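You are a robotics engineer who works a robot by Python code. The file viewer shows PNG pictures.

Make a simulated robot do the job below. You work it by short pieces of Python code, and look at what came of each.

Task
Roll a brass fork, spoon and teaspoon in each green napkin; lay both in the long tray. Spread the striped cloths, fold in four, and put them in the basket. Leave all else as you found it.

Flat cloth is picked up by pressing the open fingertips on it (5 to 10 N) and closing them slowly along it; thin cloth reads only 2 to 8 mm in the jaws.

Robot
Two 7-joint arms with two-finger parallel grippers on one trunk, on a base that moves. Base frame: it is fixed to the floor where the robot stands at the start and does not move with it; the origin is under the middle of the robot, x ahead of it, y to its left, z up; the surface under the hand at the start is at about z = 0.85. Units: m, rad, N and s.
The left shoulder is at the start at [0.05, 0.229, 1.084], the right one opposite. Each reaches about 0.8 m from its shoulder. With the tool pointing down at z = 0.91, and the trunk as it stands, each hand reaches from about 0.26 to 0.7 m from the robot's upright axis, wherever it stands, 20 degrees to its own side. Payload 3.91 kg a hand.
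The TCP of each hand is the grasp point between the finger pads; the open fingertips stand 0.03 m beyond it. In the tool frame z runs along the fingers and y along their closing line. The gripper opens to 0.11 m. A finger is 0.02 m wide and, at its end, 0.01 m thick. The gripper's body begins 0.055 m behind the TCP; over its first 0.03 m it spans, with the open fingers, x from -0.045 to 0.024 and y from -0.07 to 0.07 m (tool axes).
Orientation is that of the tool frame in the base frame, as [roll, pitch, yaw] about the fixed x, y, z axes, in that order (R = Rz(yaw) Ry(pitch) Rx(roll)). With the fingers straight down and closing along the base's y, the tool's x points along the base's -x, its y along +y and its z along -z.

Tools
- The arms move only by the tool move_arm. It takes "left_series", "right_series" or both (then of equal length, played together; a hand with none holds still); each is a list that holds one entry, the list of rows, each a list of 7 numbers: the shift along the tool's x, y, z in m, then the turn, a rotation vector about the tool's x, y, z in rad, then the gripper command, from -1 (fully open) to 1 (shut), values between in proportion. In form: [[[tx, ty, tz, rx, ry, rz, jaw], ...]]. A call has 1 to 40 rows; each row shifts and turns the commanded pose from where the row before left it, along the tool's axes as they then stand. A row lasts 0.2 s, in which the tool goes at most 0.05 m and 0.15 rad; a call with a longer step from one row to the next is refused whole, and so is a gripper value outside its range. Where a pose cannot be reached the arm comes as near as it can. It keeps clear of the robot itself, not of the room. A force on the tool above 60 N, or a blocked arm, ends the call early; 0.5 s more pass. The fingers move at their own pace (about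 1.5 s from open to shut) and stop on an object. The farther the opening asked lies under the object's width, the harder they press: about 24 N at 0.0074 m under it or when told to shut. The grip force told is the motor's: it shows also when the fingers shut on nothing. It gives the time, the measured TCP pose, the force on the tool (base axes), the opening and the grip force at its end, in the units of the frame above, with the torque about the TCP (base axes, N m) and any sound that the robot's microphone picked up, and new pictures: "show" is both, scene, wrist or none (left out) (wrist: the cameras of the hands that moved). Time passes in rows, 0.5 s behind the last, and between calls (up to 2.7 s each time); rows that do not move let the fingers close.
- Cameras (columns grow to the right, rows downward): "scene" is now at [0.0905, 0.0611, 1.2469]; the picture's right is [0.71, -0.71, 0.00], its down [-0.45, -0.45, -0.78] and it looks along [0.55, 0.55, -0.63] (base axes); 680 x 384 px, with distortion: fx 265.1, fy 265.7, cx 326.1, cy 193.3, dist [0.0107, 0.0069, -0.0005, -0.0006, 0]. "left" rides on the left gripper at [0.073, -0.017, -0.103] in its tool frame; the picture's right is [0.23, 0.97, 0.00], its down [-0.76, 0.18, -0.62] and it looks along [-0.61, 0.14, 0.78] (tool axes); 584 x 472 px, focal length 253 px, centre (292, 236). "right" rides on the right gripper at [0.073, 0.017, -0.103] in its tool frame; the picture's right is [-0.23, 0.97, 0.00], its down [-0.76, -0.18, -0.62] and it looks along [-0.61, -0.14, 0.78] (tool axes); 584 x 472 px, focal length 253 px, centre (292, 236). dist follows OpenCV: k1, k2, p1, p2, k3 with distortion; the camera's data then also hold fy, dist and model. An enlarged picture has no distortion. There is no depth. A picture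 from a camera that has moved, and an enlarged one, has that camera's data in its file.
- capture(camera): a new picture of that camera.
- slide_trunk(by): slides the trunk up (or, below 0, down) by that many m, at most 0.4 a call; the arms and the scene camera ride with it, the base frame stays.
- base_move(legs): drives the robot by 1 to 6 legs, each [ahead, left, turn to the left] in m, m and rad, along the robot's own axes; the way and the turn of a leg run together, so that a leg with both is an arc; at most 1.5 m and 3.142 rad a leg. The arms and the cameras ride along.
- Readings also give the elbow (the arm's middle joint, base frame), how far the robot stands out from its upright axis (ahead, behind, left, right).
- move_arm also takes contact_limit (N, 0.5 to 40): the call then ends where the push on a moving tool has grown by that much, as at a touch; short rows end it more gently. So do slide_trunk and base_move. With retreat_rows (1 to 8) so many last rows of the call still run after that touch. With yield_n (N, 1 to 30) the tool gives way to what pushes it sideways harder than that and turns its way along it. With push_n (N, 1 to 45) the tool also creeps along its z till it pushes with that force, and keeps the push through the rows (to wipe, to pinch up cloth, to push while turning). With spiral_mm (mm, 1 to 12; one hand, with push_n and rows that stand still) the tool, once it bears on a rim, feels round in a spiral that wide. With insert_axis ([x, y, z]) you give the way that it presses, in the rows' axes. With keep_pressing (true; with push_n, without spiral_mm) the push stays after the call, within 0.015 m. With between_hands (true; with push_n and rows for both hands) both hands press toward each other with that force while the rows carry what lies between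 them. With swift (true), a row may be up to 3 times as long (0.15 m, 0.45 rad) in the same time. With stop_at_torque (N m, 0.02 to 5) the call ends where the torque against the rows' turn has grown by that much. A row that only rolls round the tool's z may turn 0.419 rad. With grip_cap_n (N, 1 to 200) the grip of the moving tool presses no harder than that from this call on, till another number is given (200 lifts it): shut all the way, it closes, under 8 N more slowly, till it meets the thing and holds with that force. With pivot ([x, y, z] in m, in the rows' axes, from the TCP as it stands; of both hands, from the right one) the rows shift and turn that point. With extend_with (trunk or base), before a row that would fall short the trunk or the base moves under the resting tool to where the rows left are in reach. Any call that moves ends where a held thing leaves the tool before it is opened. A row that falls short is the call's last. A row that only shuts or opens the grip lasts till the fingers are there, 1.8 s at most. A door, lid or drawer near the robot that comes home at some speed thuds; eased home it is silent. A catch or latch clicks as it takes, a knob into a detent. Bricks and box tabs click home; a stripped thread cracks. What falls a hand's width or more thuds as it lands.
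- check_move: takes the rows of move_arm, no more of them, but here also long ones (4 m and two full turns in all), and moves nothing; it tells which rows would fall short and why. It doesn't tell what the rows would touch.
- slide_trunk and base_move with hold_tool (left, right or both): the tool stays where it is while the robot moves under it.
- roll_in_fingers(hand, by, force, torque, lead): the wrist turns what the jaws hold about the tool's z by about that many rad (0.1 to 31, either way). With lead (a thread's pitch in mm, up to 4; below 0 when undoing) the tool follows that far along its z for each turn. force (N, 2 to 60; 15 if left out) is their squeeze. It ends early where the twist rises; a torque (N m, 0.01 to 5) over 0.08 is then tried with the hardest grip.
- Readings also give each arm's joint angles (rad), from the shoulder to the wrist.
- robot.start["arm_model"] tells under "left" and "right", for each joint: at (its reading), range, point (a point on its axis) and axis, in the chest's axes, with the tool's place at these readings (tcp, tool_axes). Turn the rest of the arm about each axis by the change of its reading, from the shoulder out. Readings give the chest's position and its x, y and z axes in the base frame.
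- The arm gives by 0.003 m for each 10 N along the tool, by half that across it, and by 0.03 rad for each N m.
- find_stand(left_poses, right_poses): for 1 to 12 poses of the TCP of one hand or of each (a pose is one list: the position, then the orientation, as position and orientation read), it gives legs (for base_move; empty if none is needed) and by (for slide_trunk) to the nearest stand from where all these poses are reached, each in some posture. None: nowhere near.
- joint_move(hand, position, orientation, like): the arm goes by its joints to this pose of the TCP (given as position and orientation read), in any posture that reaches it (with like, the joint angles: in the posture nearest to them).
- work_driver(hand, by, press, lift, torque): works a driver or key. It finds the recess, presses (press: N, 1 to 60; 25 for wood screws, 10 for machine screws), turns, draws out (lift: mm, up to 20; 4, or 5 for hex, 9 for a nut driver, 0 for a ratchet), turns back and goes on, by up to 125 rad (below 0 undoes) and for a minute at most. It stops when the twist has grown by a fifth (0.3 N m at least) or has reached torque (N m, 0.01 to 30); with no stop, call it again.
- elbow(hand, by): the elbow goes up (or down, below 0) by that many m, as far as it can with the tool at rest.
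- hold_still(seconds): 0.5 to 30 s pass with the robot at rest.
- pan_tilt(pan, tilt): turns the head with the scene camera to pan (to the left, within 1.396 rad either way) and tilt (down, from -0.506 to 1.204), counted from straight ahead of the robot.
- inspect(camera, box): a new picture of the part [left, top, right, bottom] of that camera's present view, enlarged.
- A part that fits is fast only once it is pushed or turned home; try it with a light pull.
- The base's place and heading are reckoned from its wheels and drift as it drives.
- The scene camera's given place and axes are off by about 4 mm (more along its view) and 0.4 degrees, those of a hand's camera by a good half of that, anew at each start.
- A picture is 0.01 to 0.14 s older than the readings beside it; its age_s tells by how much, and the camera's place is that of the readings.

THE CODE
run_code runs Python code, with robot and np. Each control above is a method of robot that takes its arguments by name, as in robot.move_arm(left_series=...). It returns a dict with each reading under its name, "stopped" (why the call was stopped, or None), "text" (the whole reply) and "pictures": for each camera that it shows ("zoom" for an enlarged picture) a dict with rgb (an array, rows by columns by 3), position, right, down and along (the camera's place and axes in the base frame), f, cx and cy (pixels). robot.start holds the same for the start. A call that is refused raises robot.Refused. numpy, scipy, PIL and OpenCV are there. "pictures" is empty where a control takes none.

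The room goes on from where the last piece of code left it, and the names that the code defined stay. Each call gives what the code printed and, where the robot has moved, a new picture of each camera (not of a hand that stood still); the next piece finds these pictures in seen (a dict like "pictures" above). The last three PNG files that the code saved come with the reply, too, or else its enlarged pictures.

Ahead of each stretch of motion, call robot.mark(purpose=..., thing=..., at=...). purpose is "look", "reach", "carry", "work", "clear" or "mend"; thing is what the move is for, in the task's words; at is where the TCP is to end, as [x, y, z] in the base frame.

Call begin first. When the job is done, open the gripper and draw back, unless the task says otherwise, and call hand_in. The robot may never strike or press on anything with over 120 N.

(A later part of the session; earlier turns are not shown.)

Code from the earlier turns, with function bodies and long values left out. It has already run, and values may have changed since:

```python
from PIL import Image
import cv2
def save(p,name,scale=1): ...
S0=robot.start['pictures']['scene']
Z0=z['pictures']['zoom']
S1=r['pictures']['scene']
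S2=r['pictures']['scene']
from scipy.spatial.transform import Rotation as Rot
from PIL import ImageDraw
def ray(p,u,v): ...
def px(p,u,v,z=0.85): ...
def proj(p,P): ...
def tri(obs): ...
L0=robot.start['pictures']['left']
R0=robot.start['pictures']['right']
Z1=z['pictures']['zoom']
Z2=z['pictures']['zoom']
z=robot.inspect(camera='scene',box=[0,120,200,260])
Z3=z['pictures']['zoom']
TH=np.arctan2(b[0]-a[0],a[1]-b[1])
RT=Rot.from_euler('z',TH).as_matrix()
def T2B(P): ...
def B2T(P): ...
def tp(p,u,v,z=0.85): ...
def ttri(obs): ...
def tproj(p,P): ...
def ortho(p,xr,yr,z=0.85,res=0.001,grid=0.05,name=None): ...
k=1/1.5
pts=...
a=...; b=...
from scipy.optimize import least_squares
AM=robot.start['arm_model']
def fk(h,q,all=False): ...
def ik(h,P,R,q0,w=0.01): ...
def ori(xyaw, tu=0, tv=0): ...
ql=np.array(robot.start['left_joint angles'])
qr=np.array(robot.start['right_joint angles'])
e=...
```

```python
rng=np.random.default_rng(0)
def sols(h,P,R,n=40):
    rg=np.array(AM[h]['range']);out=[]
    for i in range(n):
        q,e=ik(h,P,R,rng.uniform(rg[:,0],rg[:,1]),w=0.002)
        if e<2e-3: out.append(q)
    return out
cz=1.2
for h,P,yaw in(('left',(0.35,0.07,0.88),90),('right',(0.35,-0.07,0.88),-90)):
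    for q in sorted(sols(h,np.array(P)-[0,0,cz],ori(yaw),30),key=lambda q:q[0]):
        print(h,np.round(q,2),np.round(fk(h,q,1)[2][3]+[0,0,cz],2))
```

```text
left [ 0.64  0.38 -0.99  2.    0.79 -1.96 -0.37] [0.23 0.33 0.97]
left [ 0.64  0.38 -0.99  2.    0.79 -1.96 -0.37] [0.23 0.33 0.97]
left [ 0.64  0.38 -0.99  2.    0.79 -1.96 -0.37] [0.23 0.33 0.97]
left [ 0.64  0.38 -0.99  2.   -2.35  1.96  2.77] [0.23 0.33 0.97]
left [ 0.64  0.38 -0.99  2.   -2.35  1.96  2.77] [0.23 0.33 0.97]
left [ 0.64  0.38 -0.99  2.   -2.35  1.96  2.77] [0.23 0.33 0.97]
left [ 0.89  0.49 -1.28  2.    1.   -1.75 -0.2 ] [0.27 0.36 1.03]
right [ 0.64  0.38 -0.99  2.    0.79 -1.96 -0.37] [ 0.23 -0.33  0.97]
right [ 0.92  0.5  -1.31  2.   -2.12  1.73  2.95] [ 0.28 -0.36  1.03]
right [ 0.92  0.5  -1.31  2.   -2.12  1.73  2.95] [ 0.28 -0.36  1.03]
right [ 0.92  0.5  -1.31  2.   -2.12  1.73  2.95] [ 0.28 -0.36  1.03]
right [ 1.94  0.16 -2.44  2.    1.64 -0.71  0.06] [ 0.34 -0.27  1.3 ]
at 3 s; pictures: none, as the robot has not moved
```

```python
ST={}
def upd(r):
    for k,v in r.items():
        if k not in('pictures',): ST[k]=v
    return r
upd(robot.start)
def pose(h):
    return B2T(ST[h+'_position']),RT.T@Rot.from_euler('xyz',ST[h+'_orientation']).as_matrix()
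def basepose():
    x,y,a=ST['robot x, y, heading'];p=B2T([x,y,0]);return np.array([p[0],p[1],a-TH])
def leg_to(u,v,a=0):
    x,y,h=ST['robot x, y, heading'];d=T2B([u,v,0])[:2]-[x,y];th=TH+a-h
    d=np.array([[np.cos(h),np.sin(h)],[-np.sin(h),np.cos(h)]])@d
    if abs(th)>1e-3:
        V=np.array([[np.sin(th),-(1-np.cos(th))],[1-np.cos(th),np.sin(th)]])/th;d=np.linalg.solve(V,d)
    return [float(d[0]),float(d[1]),float(th)]
def mark(p,t,at): robot.mark(purpose=p,thing=t,at=[float(x) for x in T2B(at)])
def rep(r=None):
    if r is not None and r.get('stopped'): print('STOPPED:',r['stopped'])
    for h in('left','right'):
        P,R=pose(h)
        print(h,P,'xyaw %.0f'%np.degrees(np.arctan2(R[1,0],R[0,0])),'z',np.round(R[:,2],2),'w',ST[h+'_width'],'g',ST[h+'_grasp_force'],'F',np.round(B2T(ST[h+'_wrist_force']),1),'q',np.round(ST[h+'_joint angles'],2))
    if r is not None:
        for l in r['text'].split('\n'):
            if not l.startswith(('left_','right_','clock','trunk','robot x','stands','chest','head')): print('  >',l)
mark('reach','brass spoon',[0.521,0.225,0.89])
r=upd(robot.slide_trunk(by=0.14))
r=upd(robot.base_move(legs=[leg_to(0.14,-0.14)]));rep(r);print(basepose(),ST['stands out'],ST['chest position'])
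r=upd(robot.pan_tilt(pan=0.3,tilt=0.9));S3=r['pictures']['scene']
ortho(S3,(0.3,1.0),(-0.7,0.45),name='o1.png',res=0.001)
```

```text
left [0.4927 0.3156 1.2136] xyaw -180 z [-0.01 -0.   -1.  ] w 0.1099 g 0.1 F [-0.  -0.3  0.3] q [ 0.06  2.2  -0.01  1.75  2.2  -1.53  0.14]
right [ 0.554  -0.087   1.1725] xyaw -180 z [ 0.01  0.   -1.  ] w 0.1099 g 0.0 F [0. 0. 0.] q [ 1.87  0.1  -1.48  1.48 -1.29  1.71 -1.73]
[ 0.1421 -0.1386  0.0079] [0.46, 0.3, 0.54, 0.3] [0.181, -0.0818, 1.2229]
at 9 s; pictures: scene, right, left, o1.png
```

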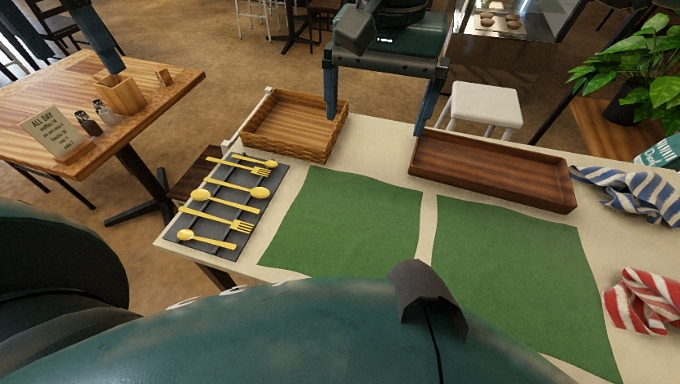

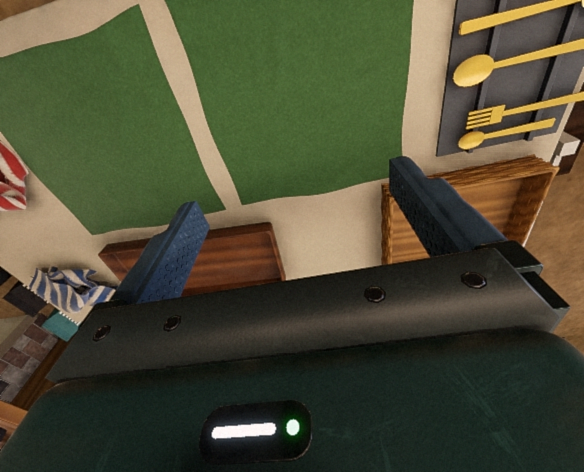

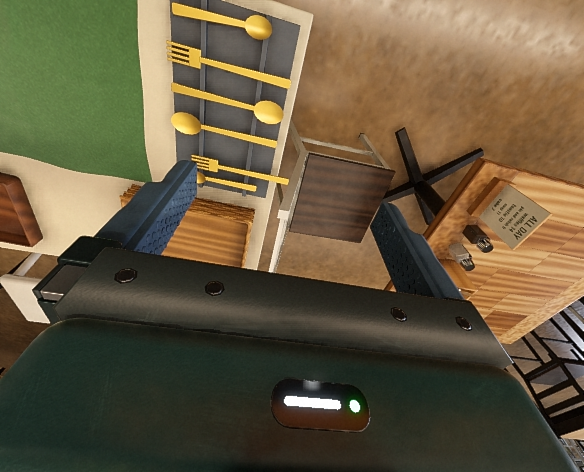

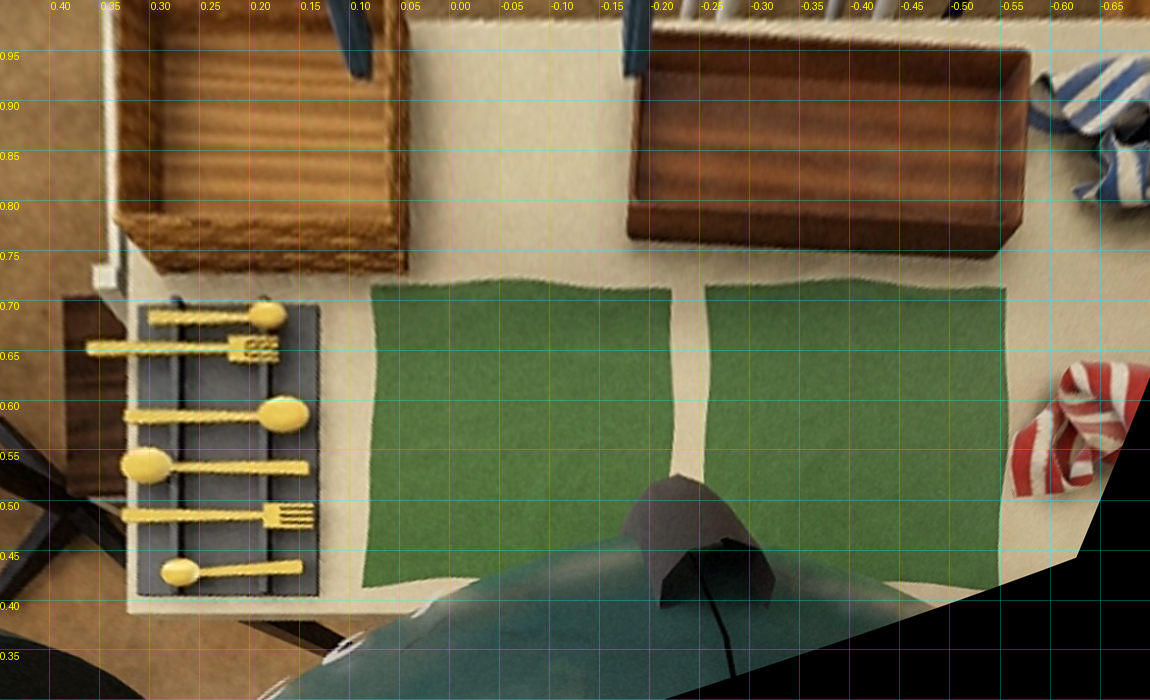

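```python
for S in(S0,S1,S2): print(S['position'],S['along'])
print(B2T(S3['position'])-[0.1421,-0.1386,0.139],B2T(S3['along']),ST['head pan, tilt'])
z=robot.inspect(camera='left',box=[140,0,340,220]); Z=z['pictures']['zoom']
ortho(Z,(0.36,0.76),(0.08,0.40),z=0.868,name='o2.png',res=0.0004,grid=0.02)
ortho(seen['right'],(0.3,1.0),(-0.7,0.45),name='o1.png',res=0.001)
```

```text
[0.0905 0.0611 1.2469] [ 0.5486  0.5475 -0.6319]
[ 0.1148 -0.0086  1.2457] [ 0.762  -0.0767 -0.643 ]
[ 0.0904 -0.063   1.2499] [ 0.5545 -0.5714 -0.605 ]
[0.1001 0.0213 1.2294] [ 0.5913  0.1887 -0.7841] [0.3, 0.901]
at 9 s; pictures: o2.png, o1.png
```

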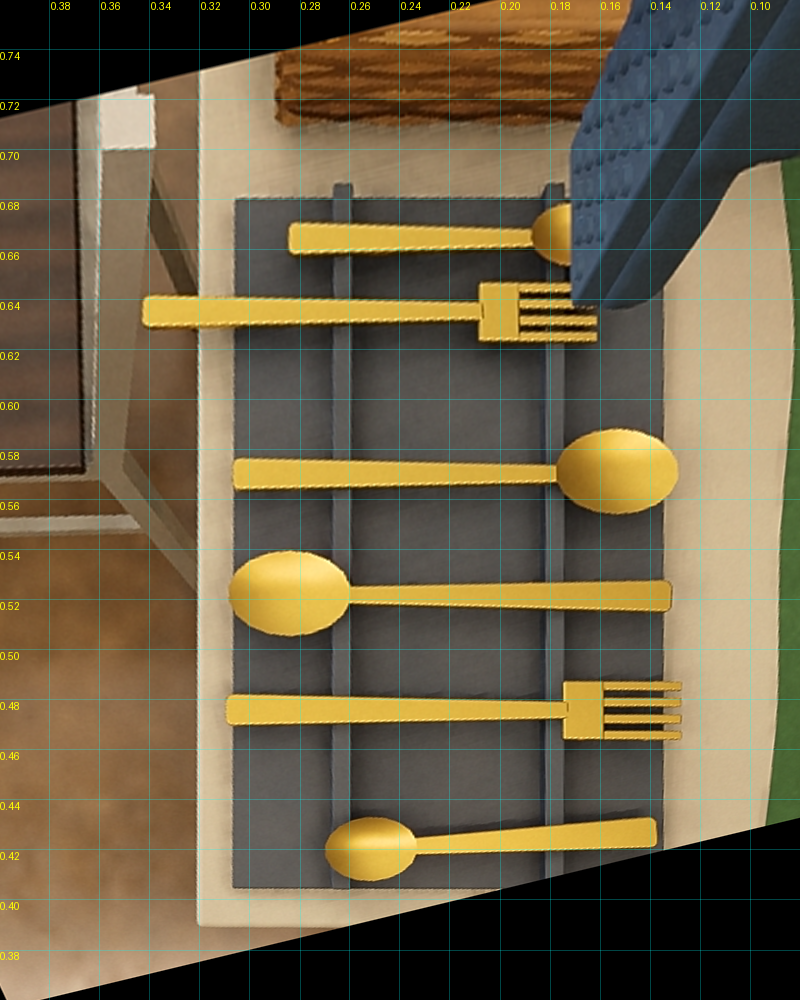

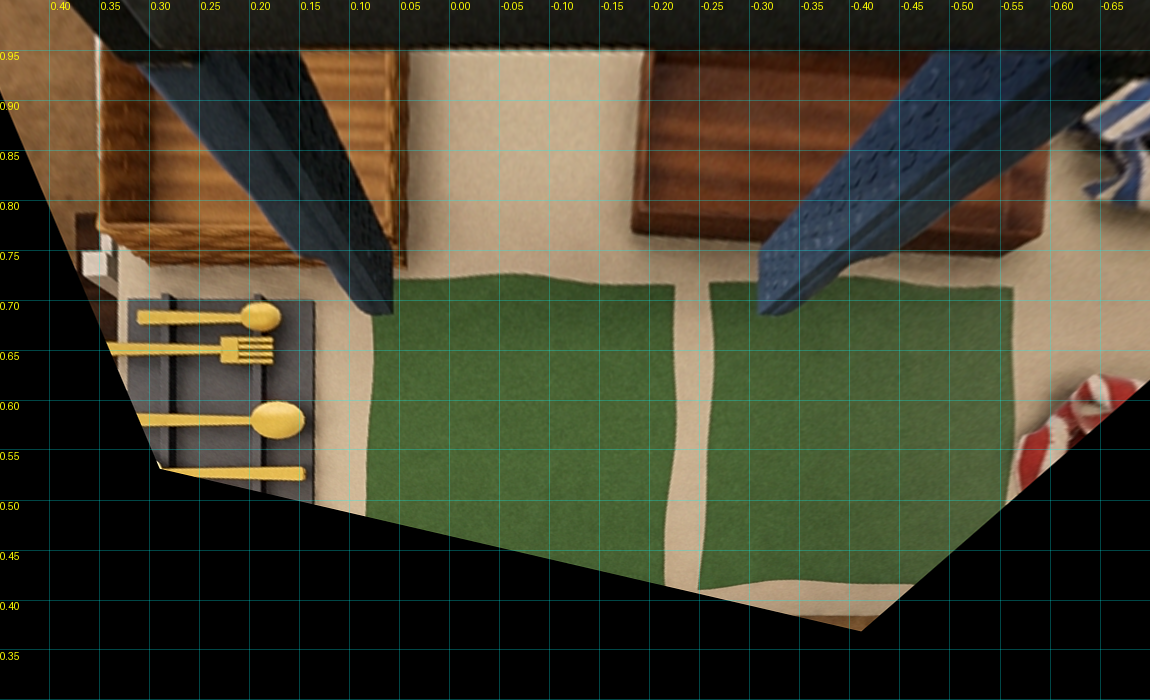

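```python
def chest():
    return B2T(ST['chest position']),RT.T@np.array(ST['chest axes']).T
def ikT(h,P,R,q0,w=0.01):
    c,C=chest();return ik(h,C.T@(np.array(P)-c),C.T@R,np.array(q0,float),w)
def fkT(h,q):
    c,C=chest();P,R,pts=fk(h,q,1);return C@P+c,C@R,[C@p+c for p in pts]
QN=[1.3,0.7,-1.75,2.0,1.3,-1.3,0]
tg={'left':((0.521,0.225,0.98),ori(90)),'right':((0.48,-0.36,1.05),ori(-90))}
QT={}
for h in tg:
    q,e=ikT(h,*tg[h],QN);QT[h]=q;print(h,q,e)
    q0=np.array(ST[h+'_joint angles'])
    for s in np.linspace(0,1,9):
        P,R,pts=fkT(h,q0+(q-q0)*s);print('  ',np.round(P,2),np.round(R[:,2],2),'elbow',np.round(pts[3],2))
```

```text
left [ 1.4666  1.3527 -1.6303  1.9995  1.4826 -1.4337 -0.9258] 8.288370044663582e-05
   [0.49 0.32 1.21] [-0.01 -0.   -1.  ] elbow [0.19 0.34 1.41]
   [0.47 0.35 1.18] [ 0.   -0.03 -1.  ] elbow [0.17 0.36 1.37]
   [0.46 0.36 1.14] [ 0.   -0.07 -1.  ] elbow [0.15 0.37 1.34]
   [0.45 0.36 1.1 ] [-0.   -0.11 -0.99] elbow [0.15 0.39 1.3 ]
   [0.46 0.34 1.06] [-0.02 -0.14 -0.99] elbow [0.16 0.39 1.27]
   [0.47 0.32 1.02] [-0.03 -0.15 -0.99] elbow [0.18 0.4  1.24]
   [0.49 0.29 1.  ] [-0.04 -0.13 -0.99] elbow [0.21 0.4  1.22]
   [0.5  0.25 0.99] [-0.03 -0.08 -1.  ] elbow [0.24 0.39 1.21]
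   [0.52 0.22 0.98] [-0.  0. -1.] elbow [0.27 0.39 1.21]
right [ 1.6025  1.089  -1.5396  2.2903  1.6209 -1.6055 -0.36  ] 4.541002633992986e-05
   [ 0.55 -0.09  1.17] [ 0.01  0.   -1.  ] elbow [ 0.49 -0.38  1.32]
   [ 0.51 -0.04  1.19] [-0.28  0.45 -0.85] elbow [ 0.49 -0.42  1.3 ]
   [ 0.49 -0.02  1.25] [-0.38  0.8  -0.47] elbow [ 0.48 -0.45  1.29]
   [ 0.52 -0.02  1.3 ] [-0.19  0.98 -0.07] elbow [ 0.47 -0.49  1.28]
   [ 0.59 -0.06  1.32] [0.21 0.97 0.1 ] elbow [ 0.46 -0.52  1.27]
   [ 0.65 -0.12  1.28] [ 0.58  0.81 -0.05] elbow [ 0.44 -0.56  1.26]
   [ 0.66 -0.2   1.19] [ 0.7   0.56 -0.44] elbow [ 0.41 -0.59  1.25]
   [ 0.59 -0.28  1.09] [ 0.48  0.27 -0.84] elbow [ 0.39 -0.61  1.24]
   [ 0.48 -0.36  1.05] [ 0. -0. -1.] elbow [ 0.36 -0.63  1.23]
at 9 s; pictures: none, as the robot has not moved
```

```python
def jm(h,P,R,like):
    return upd(robot.joint_move(hand=h,position=[float(x) for x in T2B(P)],orientation=[float(x) for x in Rot.from_matrix(RT@R).as_euler('xyz')],like=[float(x) for x in like]))
JW={'left':0.11,'right':0.11}
def jaw(w): return float(np.clip(1-2*w/0.11,-1,1))
def build(segs):
    # segs: dicts with L / R = (P or None, R or None, width or None), optional n, v (m per row)
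    hs=[h for h,k in(('left','L'),('right','R')) if any(k in s for s in segs)]
    cur={h:[*pose(h),JW[h]] for h in hs};rows={h:[] for h in hs}
    for s in segs:
        tg={};n=1
        for h in hs:
            t=s.get(h[0].upper(),(None,None,None));t=list(t)+[None]*(3-len(t))
            tg[h]=[np.array(t[i],float) if t[i] is not None else cur[h][i] for i in range(3)]
            d=np.linalg.norm(tg[h][0]-cur[h][0]);a=Rot.from_matrix(cur[h][1].T@tg[h][1]).magnitude()
            n=max(n,int(np.ceil(d/s.get('v',0.04)-1e-6)),int(np.ceil(a/0.14)))
        n=max(n,s.get('n',1))
        for h in hs:
            P0,R0,w0=cur[h];P1,R1,w1=tg[h];rv=Rot.from_matrix(R0.T@R1).as_rotvec()/n;R=R0
            for i in range(n):
                w=w0+(w1-w0)*(i+1)/n if s.get('ramp') else w1
                rows[h].append([*map(float,R.T@(P1-P0)/n),*map(float,rv),jaw(w)]);R=R@Rot.from_rotvec(rv).as_matrix()
            cur[h]=[P1,R1,float(w1)]
    return rows,cur
def go(*segs,quiet=False,**kw):
    rows,cur=build(segs);N=len(next(iter(rows.values())))
    for i in range(0,N,40):
        r=upd(robot.move_arm(**{h+'_series':[rows[h][i:i+40]] for h in rows},**kw))
        if r.get('stopped'): break
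    for h in rows: JW[h]=cur[h][2]
    if not quiet or r.get('stopped'): rep(r)
    return r
def chk(*segs):
    rows,cur=build(segs);r=robot.check_move(**{h+'_series':[rows[h][:40]] for h in rows});print(len(next(iter(rows.values()))),r['text']);return r
def cap(c): return robot.capture(camera=c)['pictures'][c]
def zoom(c,box): return robot.inspect(camera=c,box=[int(b) for b in box])['pictures']['zoom']
mark('reach','green napkin',tg['right'][0])
try:
    r=jm('right',*tg['right'],QT['right']);rep(r)
except robot.Refused as e: print('refused',e)
mark('reach','brass spoon',[0.521,0.225,0.89])
try:
    r=jm('left',*tg['left'],QT['left']);rep(r)
except robot.Refused as e: print('refused',e)
r=upd(robot.pan_tilt(pan=0.15,tilt=0.68))
```

```text
left [0.4924 0.3155 1.2138] xyaw -180 z [-0.01 -0.   -1.  ] w 0.1099 g 0.1 F [-0.4  0.   0.4] q [ 0.06  2.2  -0.01  1.75  2.2  -1.53  0.14]
right [ 0.4801 -0.3604  1.0497] xyaw -90 z [ 0.  0. -1.] w 0.1099 g 0.2 F [-0.1  0.1 -0.3] q [ 1.56  1.09 -1.5   2.29  1.61 -1.62 -0.36]
left [0.5211 0.2248 0.9798] xyaw 90 z [-0. -0. -1.] w 0.1099 g 0.0 F [-0.2  0.2  0.4] q [ 1.41  1.35 -1.57  2.    1.48 -1.44 -0.93]
right [ 0.4802 -0.3603  1.05  ] xyaw -90 z [ 0.  0. -1.] w 0.1099 g 0.0 F [0.1 0.1 0. ] q [ 1.56  1.09 -1.5   2.29  1.61 -1.62 -0.36]
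at 18 s; pictures: scene, right, left
```

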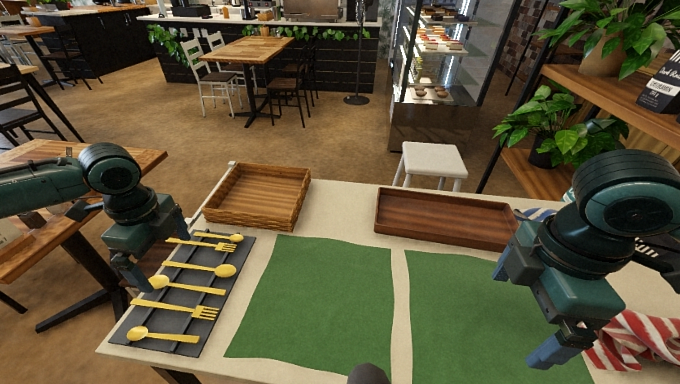

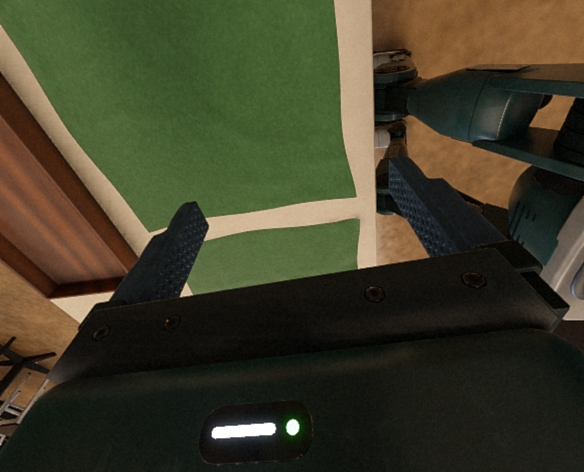

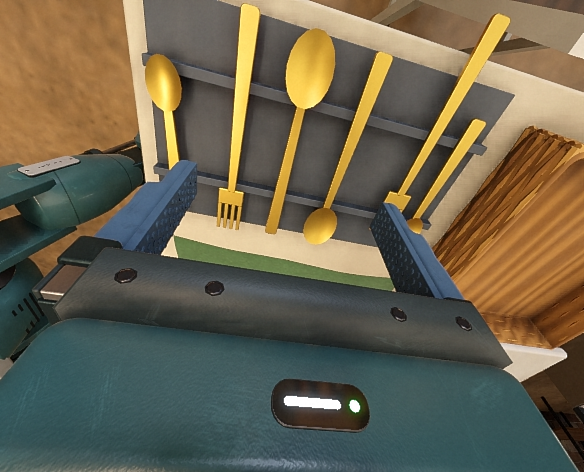

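```python
L1=seen['left']
ortho(L1,(0.36,0.76),(0.08,0.40),z=0.868,name='o2.png',res=0.0004,grid=0.02)
print(ttri([(L1,271.5,234),(Z2,265/1.5,424/1.5)]),ttri([(L1,302,109),(Z2,525/1.5,392/1.5)]),ttri([(L1,251,5),(Z2,618/1.5,268/1.5)]),ttri([(L1,385,53),(Z2,633/1.5,474/1.5)]))
# fingertips in tool frame
P,R=pose('left')
for s in(-1,1): 
    for x in(-0.01,0.01): print(tproj(L1,P+R@[x,s*0.055,0.03]))
save(zoom('left',[130,130,480,280]),'z1.png',2)
save(zoom('scene',[90,200,270,370]),'z2.png',2)
```

```text
(array([0.5198, 0.1331, 0.8714]), [array([-0.4, -0.9]), array([-0.9,  1.2])]) (array([0.5212, 0.2583, 0.8712]), [array([ 0.2, -2.1]), array([-2. ,  0.7])]) (array([0.4758, 0.3075, 0.8695]), [array([ 0.4, -1.8]), array([-1.5, -0. ])]) (array([0.5664, 0.304 , 0.8751]), [array([ 0.8, -1.5]), array([-1.2, -0.1])])
[196.9677 192.6336]
[196.9628 160.6876]
[370.2772 226.6084]
[383.9997 200.6225]
at 18 s; pictures: o2.png, z1.png, z2.png
```

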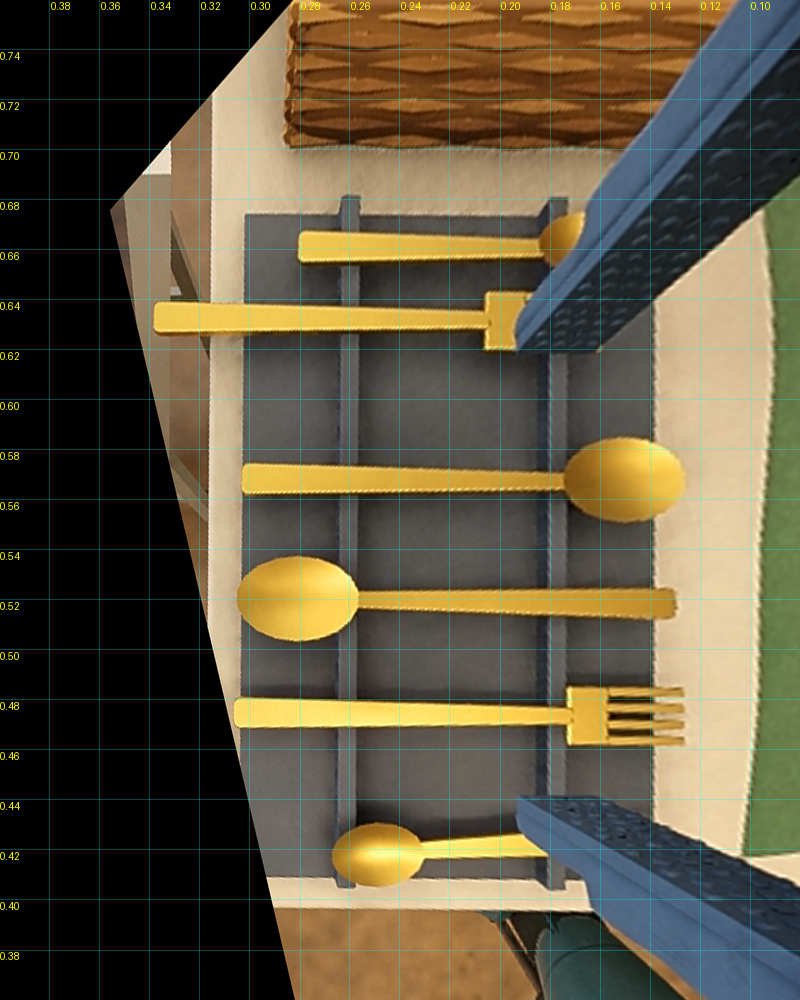

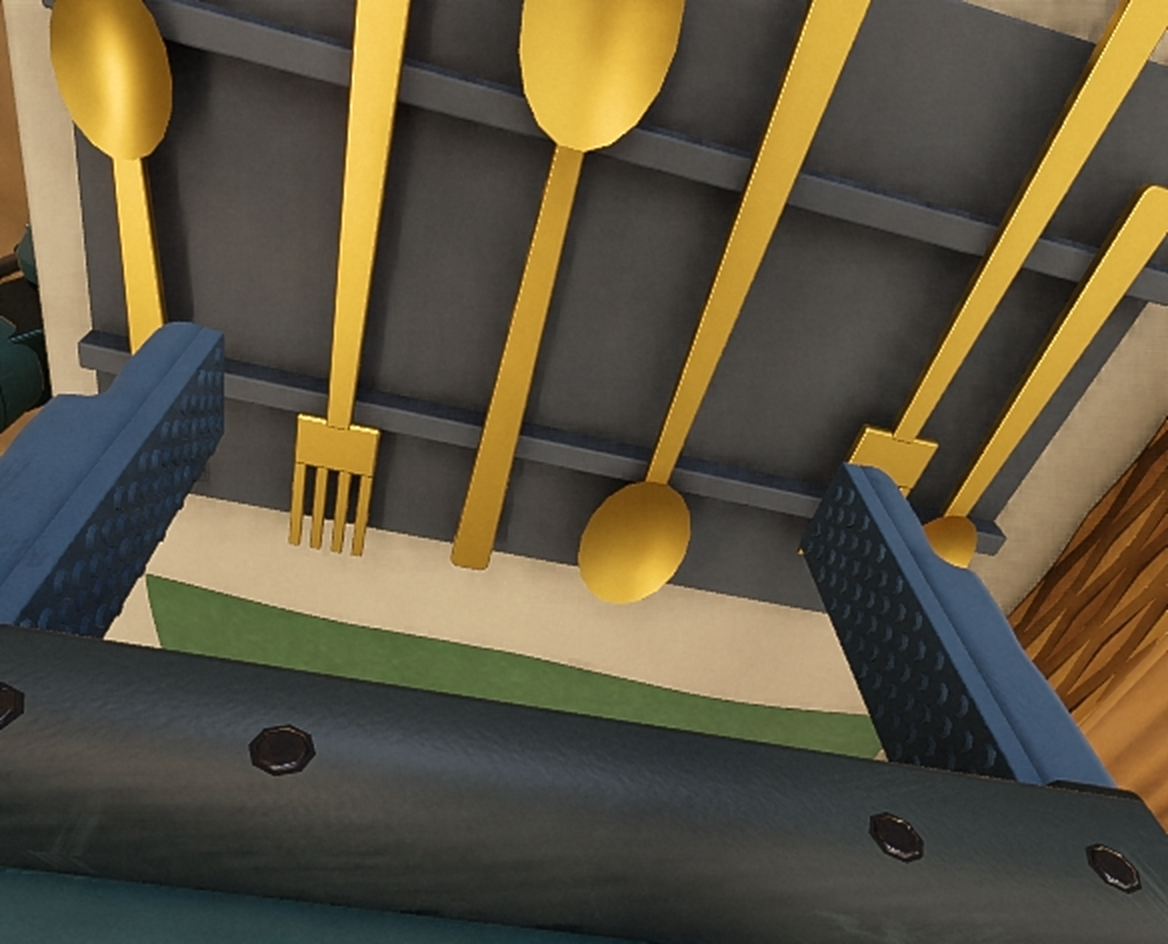

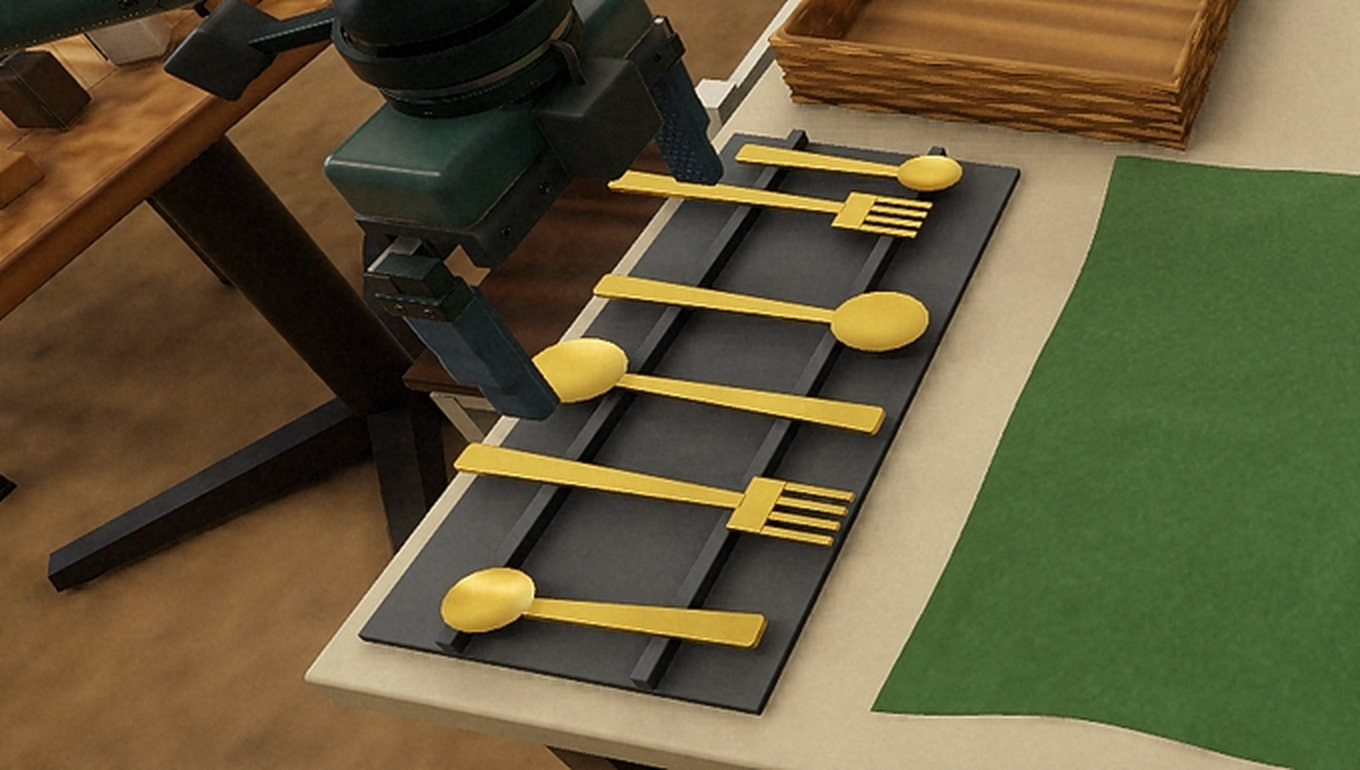

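```python
OL=ori(90);OR=ori(-90)
mark('reach','brass spoon',[0.520,0.230,0.891])
go(dict(L=((0.520,0.230,0.91),OL,0.034),n=5),dict(L=((0.520,0.230,0.891),),n=3),quiet=True)
r=go(dict(L=(None,None,0.0)),grip_cap_n=15)
mark('carry','brass spoon',[0.50,-0.04,0.885])
r=go(dict(L=((0.520,0.225,0.925),),n=2))
save(zoom('left',[190,40,420,280]),'z1.png',1.5)
```

```text
left [0.5203 0.2301 0.8912] xyaw 90 z [ 0.  0. -1.] w 0.0078 g 18.4 F [ 0.2 -0.3  0.3] q [ 1.23  1.3  -1.64  1.9   1.34 -1.23 -0.92]
right [ 0.4803 -0.3603  1.05  ] xyaw -90 z [ 0.  0. -1.] w 0.1099 g 0.2 F [ 0.1 -0.1 -0.3] q [ 1.56  1.09 -1.5   2.29  1.61 -1.62 -0.36]
  > left joints allow a turn about the tool's z of: [2.094, -3.84]
left [0.5201 0.2253 0.925 ] xyaw 90 z [ 0.  0. -1.] w 0.0078 g 18.1 F [-0.1 -0.3 -0.8] q [ 1.28  1.32 -1.6   1.96  1.38 -1.31 -0.92]
right [ 0.4803 -0.3603  1.05  ] xyaw -90 z [ 0.  0. -1.] w 0.1099 g 0.1 F [ 0.   0.1 -0.1] q [ 1.56  1.09 -1.5   2.29  1.61 -1.62 -0.36]
  > left joints allow a turn about the tool's z of: [2.094, -3.84]
at 23 s; pictures: scene, left, z1.png
```

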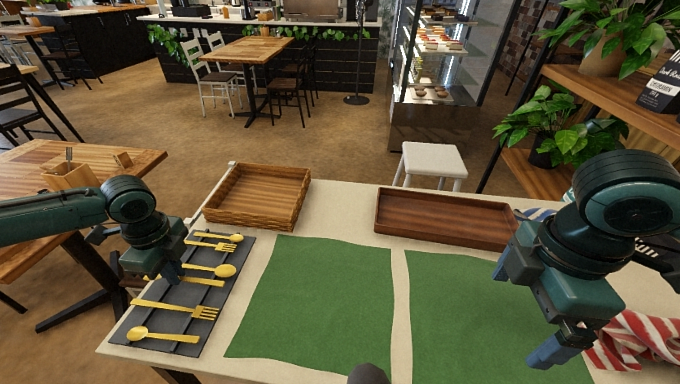

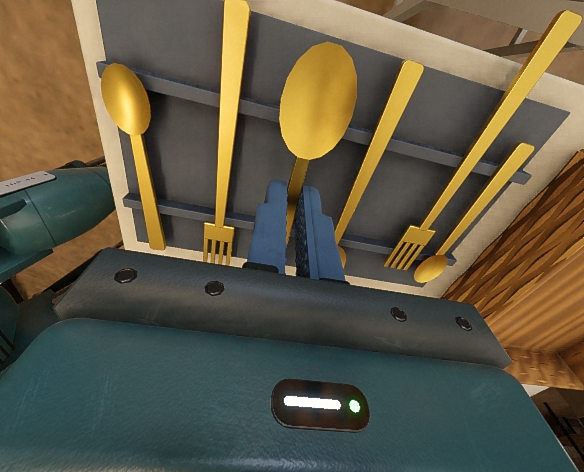

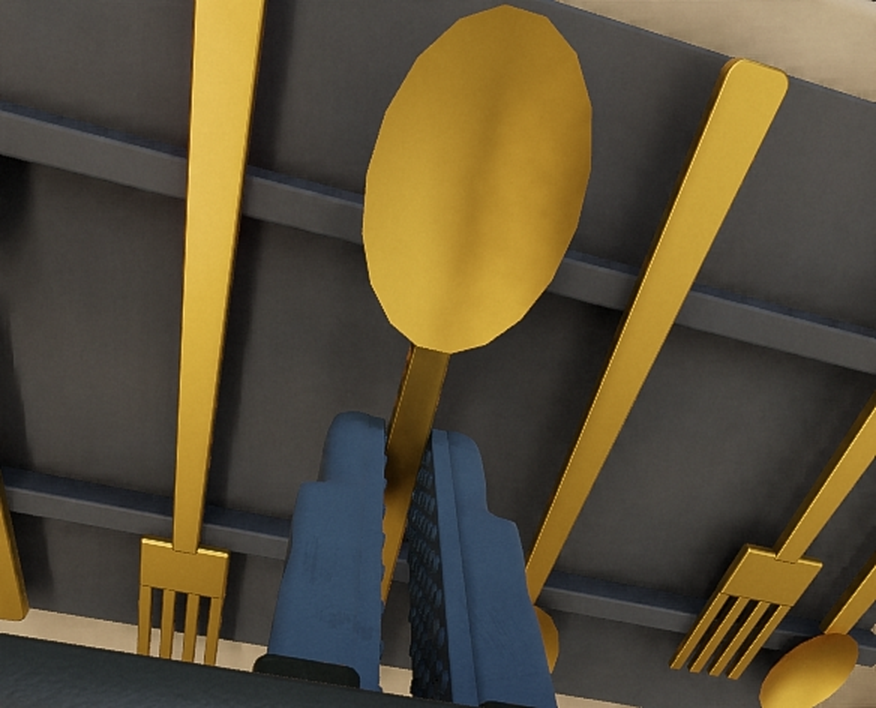

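```python
mark('carry','brass spoon',[0.50,-0.038,0.883])
go(dict(L=((0.515,0.15,0.935),)),dict(L=((0.50,-0.02,0.925),)),dict(L=((0.50,-0.038,0.895),),n=3),quiet=True)
r=go(dict(L=((0.50,-0.038,0.876),),n=6),contact_limit=3)
save(zoom('scene',[240,230,420,380]),'z1.png',1.5)
```

```text
STOPPED: stopped in row 6 (left hand): the force on the tool changed by as much as was asked; the commanded pose now lies on the row's line, as far along as the tool got
left [ 0.4998 -0.0381  0.8792] xyaw 90 z [ 0. -0. -1.] w 0.0078 g 19.0 F [-0.2  0.2  0.9] q [ 1.21  0.6  -1.69  1.98  1.17 -1.4  -0.15]
right [ 0.4802 -0.3603  1.0499] xyaw -90 z [ 0.  0. -1.] w 0.1099 g 0.2 F [ 0.2  0.2 -0.3] q [ 1.56  1.09 -1.5   2.29  1.61 -1.62 -0.36]
  > left joints allow a turn about the tool's z of: [2.967, -3.665]
  > stopped in row 6 (left hand): the force on the tool changed by as much as was asked; the commanded pose now lies on the row's line, as far along as the tool got
at 27 s; pictures: scene, left, z1.png
```

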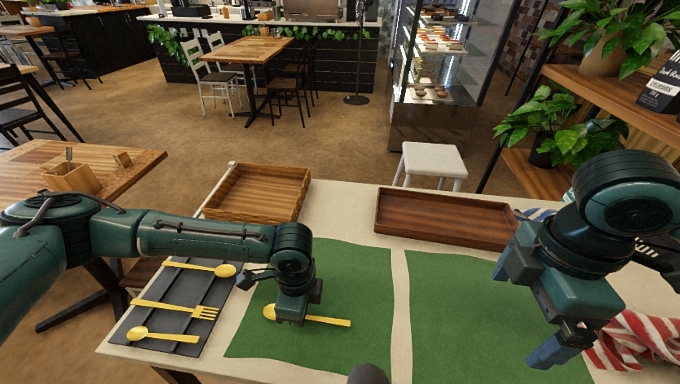

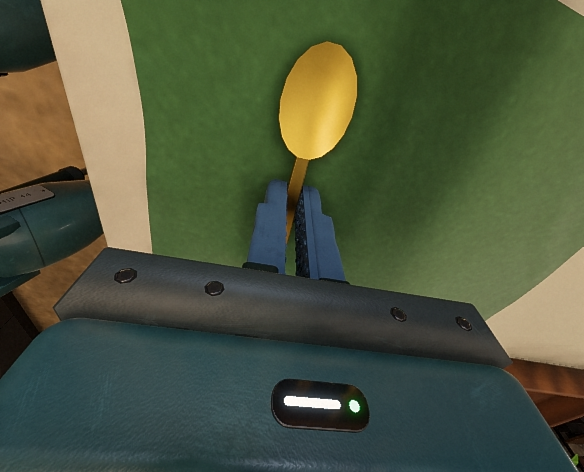

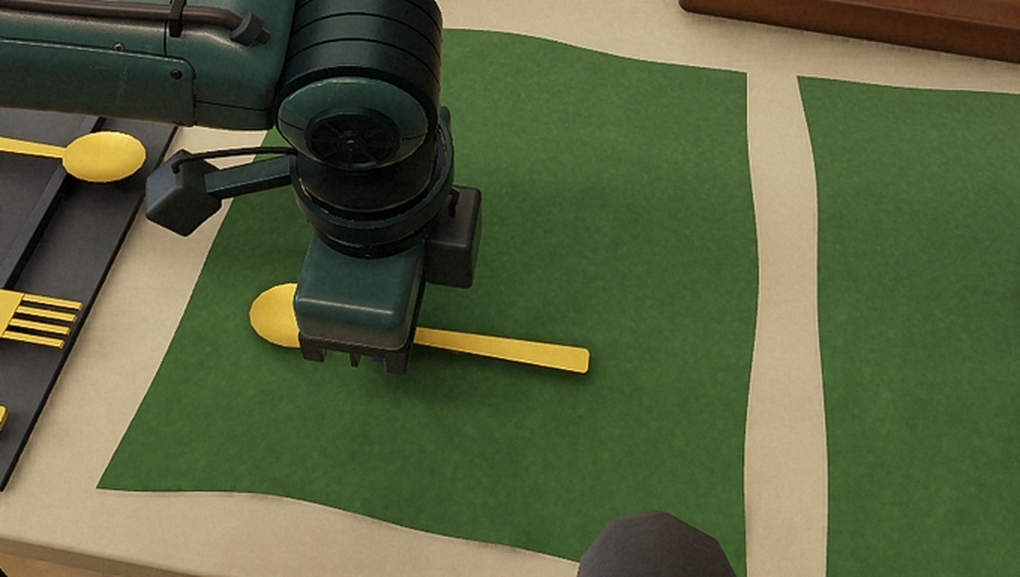

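```python
mark('clear','brass spoon',[0.50,-0.038,0.92])
go(dict(L=((0.50,-0.038,0.8805),OL,0.02),n=3),dict(L=((0.50,-0.035,0.91),),n=2),quiet=True)
def fetch(name,u,v,yaw=90,w=0.034,z=0.891):
    mark('reach',name,[u,v,z]);P,_=pose('left')
    go(dict(L=((P[0]+(u-P[0])*0.15,P[1]+0.04,0.935),None,w)),dict(L=((u,v-0.02,0.93),ori(yaw)),v=0.045),dict(L=((u,v,0.908),),n=2),dict(L=((u,v,z),),n=3),quiet=True)
    return go(dict(L=(None,None,0.0)),grip_cap_n=15)
fetch('brass fork',0.475,0.222)
mark('carry','brass fork',[0.485,-0.085,0.886])
r=go(dict(L=((0.475,0.218,0.925),),n=2),dict(L=((0.478,0.15,0.935),)),dict(L=((0.485,-0.07,0.925),)),dict(L=((0.485,-0.085,0.897),),n=3))
save(zoom('left',[190,0,420,280]),'z1.png',1.5)
save(zoom('scene',[240,230,420,380]),'z2.png',1.5)
```

```text
left [0.4761 0.2219 0.8905] xyaw 90 z [-0.  0. -1.] w 0.0085 g 15.9 F [-0.3 -0.1  0. ] q [ 1.16  1.39 -1.62  2.06  1.28 -1.21 -0.86]
right [ 0.4803 -0.3603  1.05  ] xyaw -90 z [ 0.  0. -1.] w 0.1099 g 0.1 F [ 0.   0.3 -0.1] q [ 1.56  1.09 -1.5   2.29  1.61 -1.62 -0.36]
  > left joints allow a turn about the tool's z of: [2.094, -3.84]
left [ 0.4846 -0.0847  0.8969] xyaw 90 z [-0. -0. -1.] w 0.0085 g 15.5 F [ 0.1 -0.  -0.4] q [ 1.23  0.47 -1.66  1.98  1.2  -1.47 -0.04]
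right [ 0.4804 -0.3603  1.05  ] xyaw -90 z [ 0.  0. -1.] w 0.1099 g 0.0 F [-0.   0.2 -0.2] q [ 1.57  1.09 -1.49  2.29  1.61 -1.62 -0.36]
  > left joints allow a turn about the tool's z of: [2.967, -3.316]
at 35 s; pictures: scene, left, z1.png, z2.png
```

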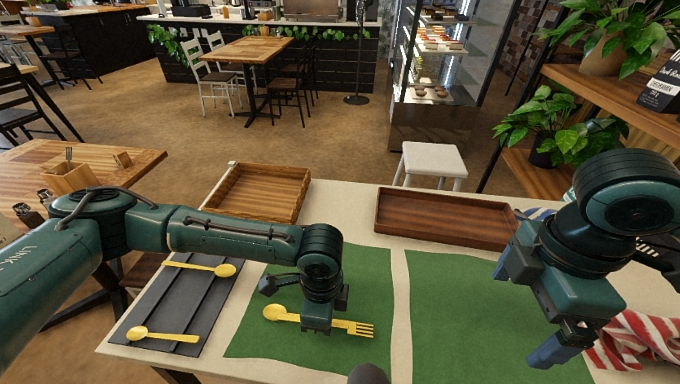

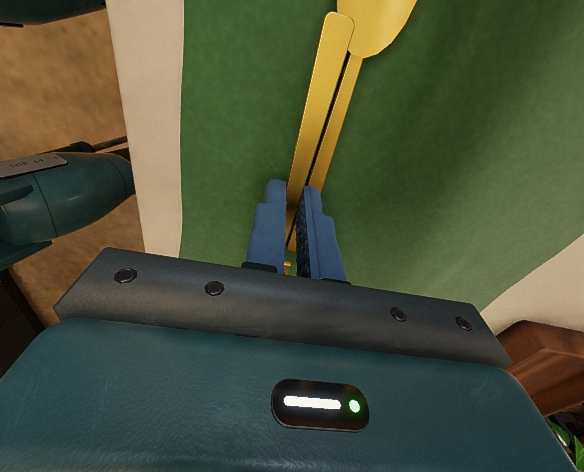

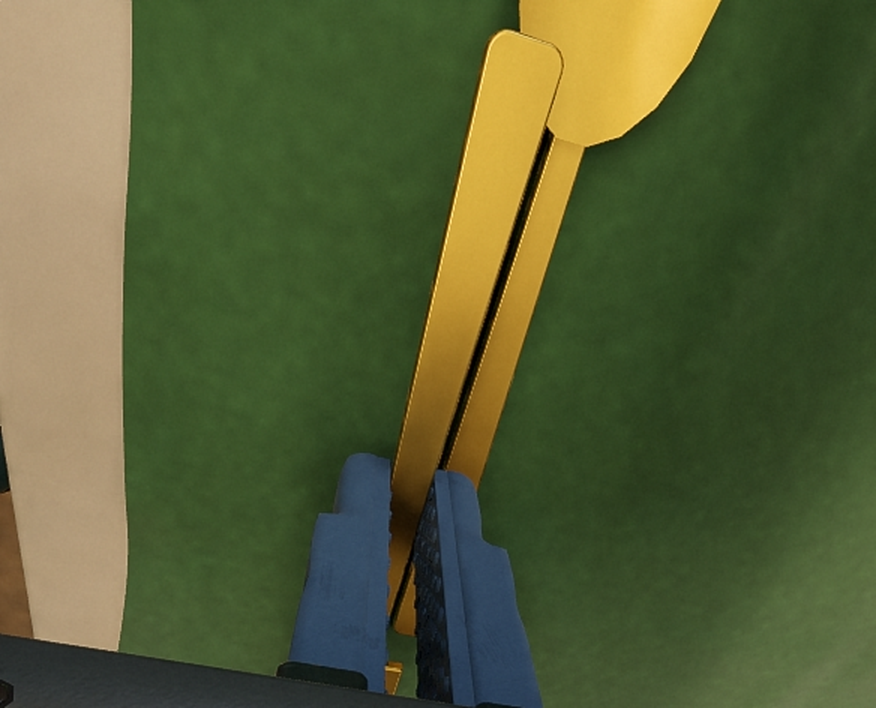

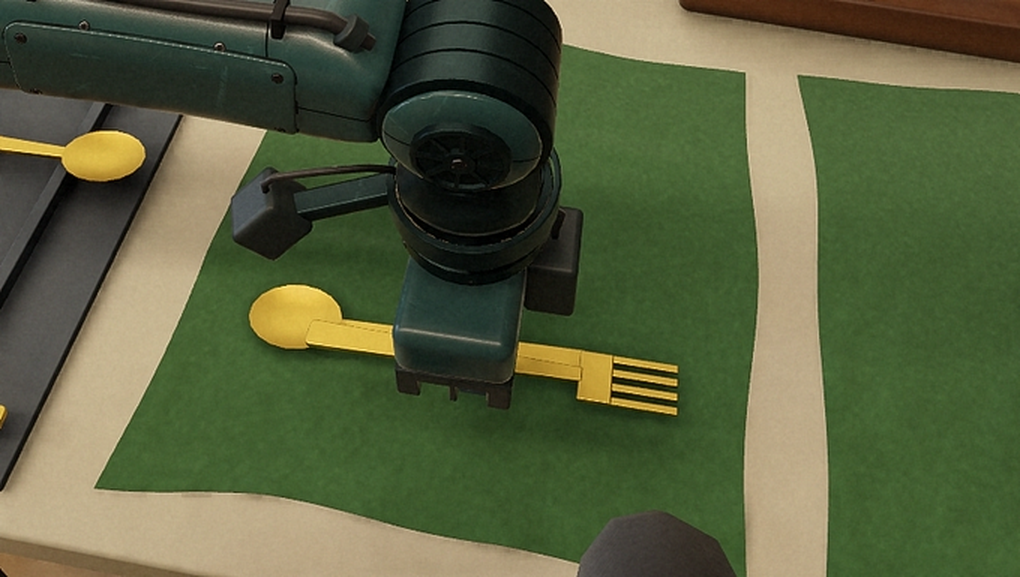

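```python
r=go(dict(L=((0.485,-0.089,0.884),),n=4),contact_limit=2)
P,_=pose('left')
mark('clear','brass fork',P+[0,0,0.03])
go(dict(L=(P+[0,0,0.001],OL,0.018),n=3),dict(L=(P+[0,0.002,0.03],),n=2),quiet=True)
fetch('brass teaspoon',0.4205,0.212,yaw=92)
mark('carry','brass teaspoon',[0.493,-0.068,0.887])
r=go(dict(L=((0.4205,0.208,0.925),),n=2),dict(L=((0.44,0.15,0.935),OL)),dict(L=((0.49,-0.055,0.925),)),dict(L=((0.493,-0.068,0.90),),n=3))
save(zoom('left',[190,0,420,280]),'z1.png',1.5)
save(zoom('scene',[240,230,420,380]),'z2.png',1.5)
```

```text
left [ 0.4844 -0.0897  0.8842] xyaw 90 z [-0.01 -0.   -1.  ] w 0.0085 g 15.5 F [-0.  -0.1 -0.4] q [ 1.21  0.45 -1.68  1.95  1.17 -1.45 -0.04]
right [ 0.4803 -0.3603  1.05  ] xyaw -90 z [ 0.  0. -1.] w 0.1099 g 0.1 F [-0.2  0.1  0. ] q [ 1.57  1.09 -1.49  2.29  1.61 -1.62 -0.36]
  > left joints allow a turn about the tool's z of: [2.967, -3.491]
left [0.4211 0.2111 0.8909] xyaw 92 z [-0. -0. -1.] w 0.0078 g 14.1 F [-0.1  0.   0.1] q [ 1.14  1.51 -1.69  2.25  1.19 -1.18 -0.73]
right [ 0.4803 -0.3603  1.05  ] xyaw -90 z [ 0.  0. -1.] w 0.1099 g 0.0 F [ 0.2 -0.2  0. ] q [ 1.57  1.09 -1.5   2.29  1.61 -1.62 -0.36]
  > left joints allow a turn about the tool's z of: [2.269, -3.665]
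left [ 0.4927 -0.0674  0.8992] xyaw 90 z [ 0. -0. -1.] w 0.0078 g 14.5 F [ 0.2 -0.4  0. ] q [ 1.24  0.52 -1.66  1.99  1.2  -1.46 -0.08]
right [ 0.4803 -0.3603  1.05  ] xyaw -90 z [ 0.  0. -1.] w 0.1099 g 0.1 F [-0.1  0.3 -0.1] q [ 1.57  1.09 -1.49  2.29  1.61 -1.62 -0.36]
  > left joints allow a turn about the tool's z of: [2.967, -3.491]
at 47 s; pictures: scene, left, z1.png, z2.png
```

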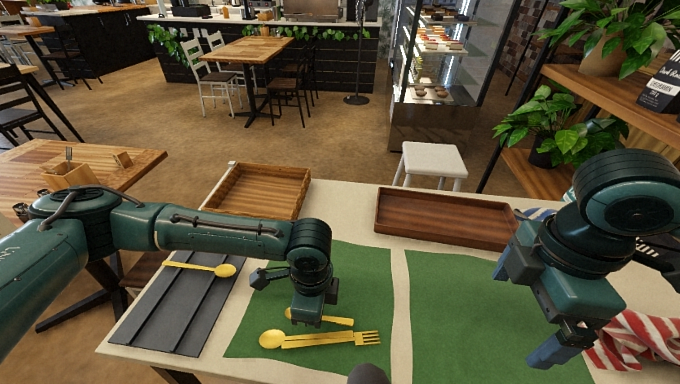

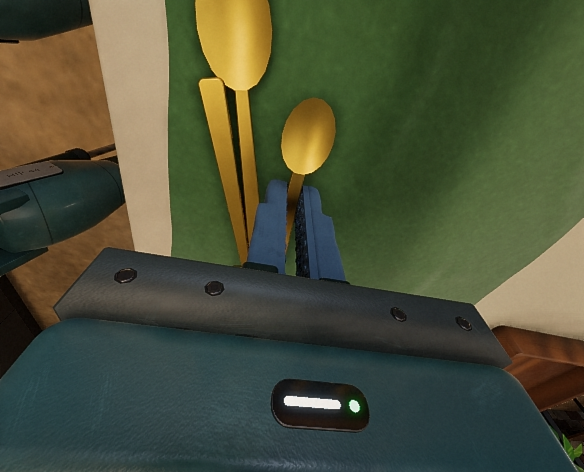

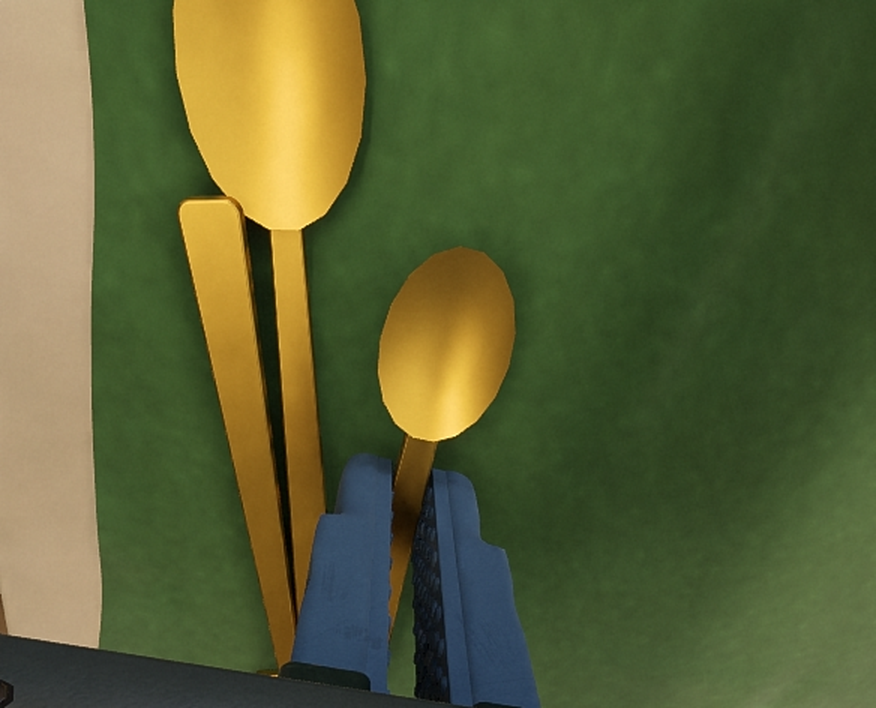

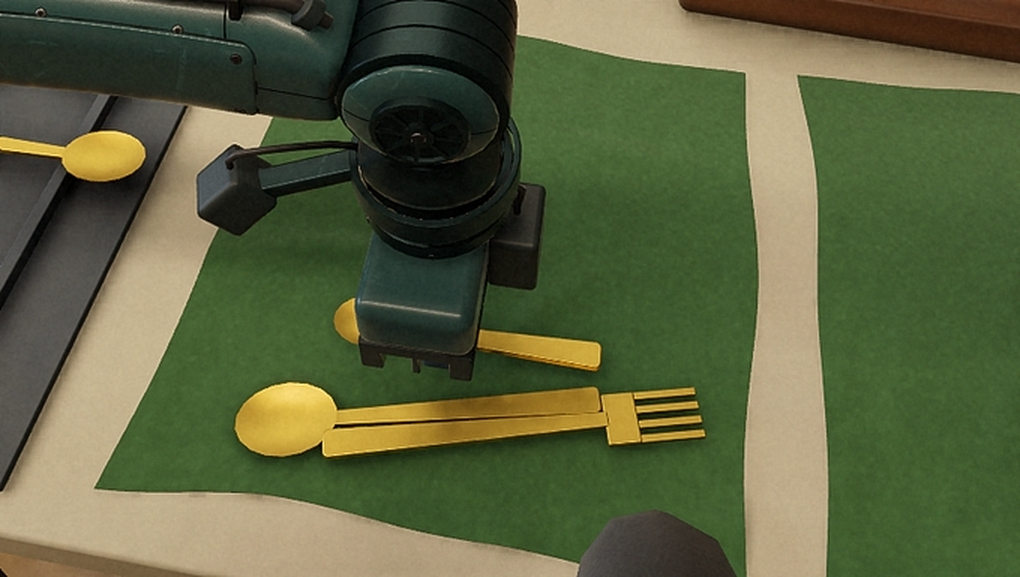

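```python
A=zoom('scene',[240,230,420,380])
r=upd(robot.hold_still(seconds=1.0));print(r['clock'])
B=zoom('scene',[240,230,420,380])
a=ortho(A,(0.38,0.60),(-0.25,0.12),z=0.854,res=0.0004,grid=0.02);b=ortho(B,(0.38,0.60),(-0.25,0.12),z=0.854,res=0.0004,grid=0.02)
save(np.vstack([a,b]),'z1.png')
ortho(cap('left'),(0.38,0.60),(-0.25,0.12),z=0.854,res=0.0004,grid=0.02,name='z2.png')
save(zoom('right',[150,180,420,300]),'z3.png',1.5)
```

```text
47.6
at 48 s; pictures: scene, z1.png, z2.png, z3.png
```

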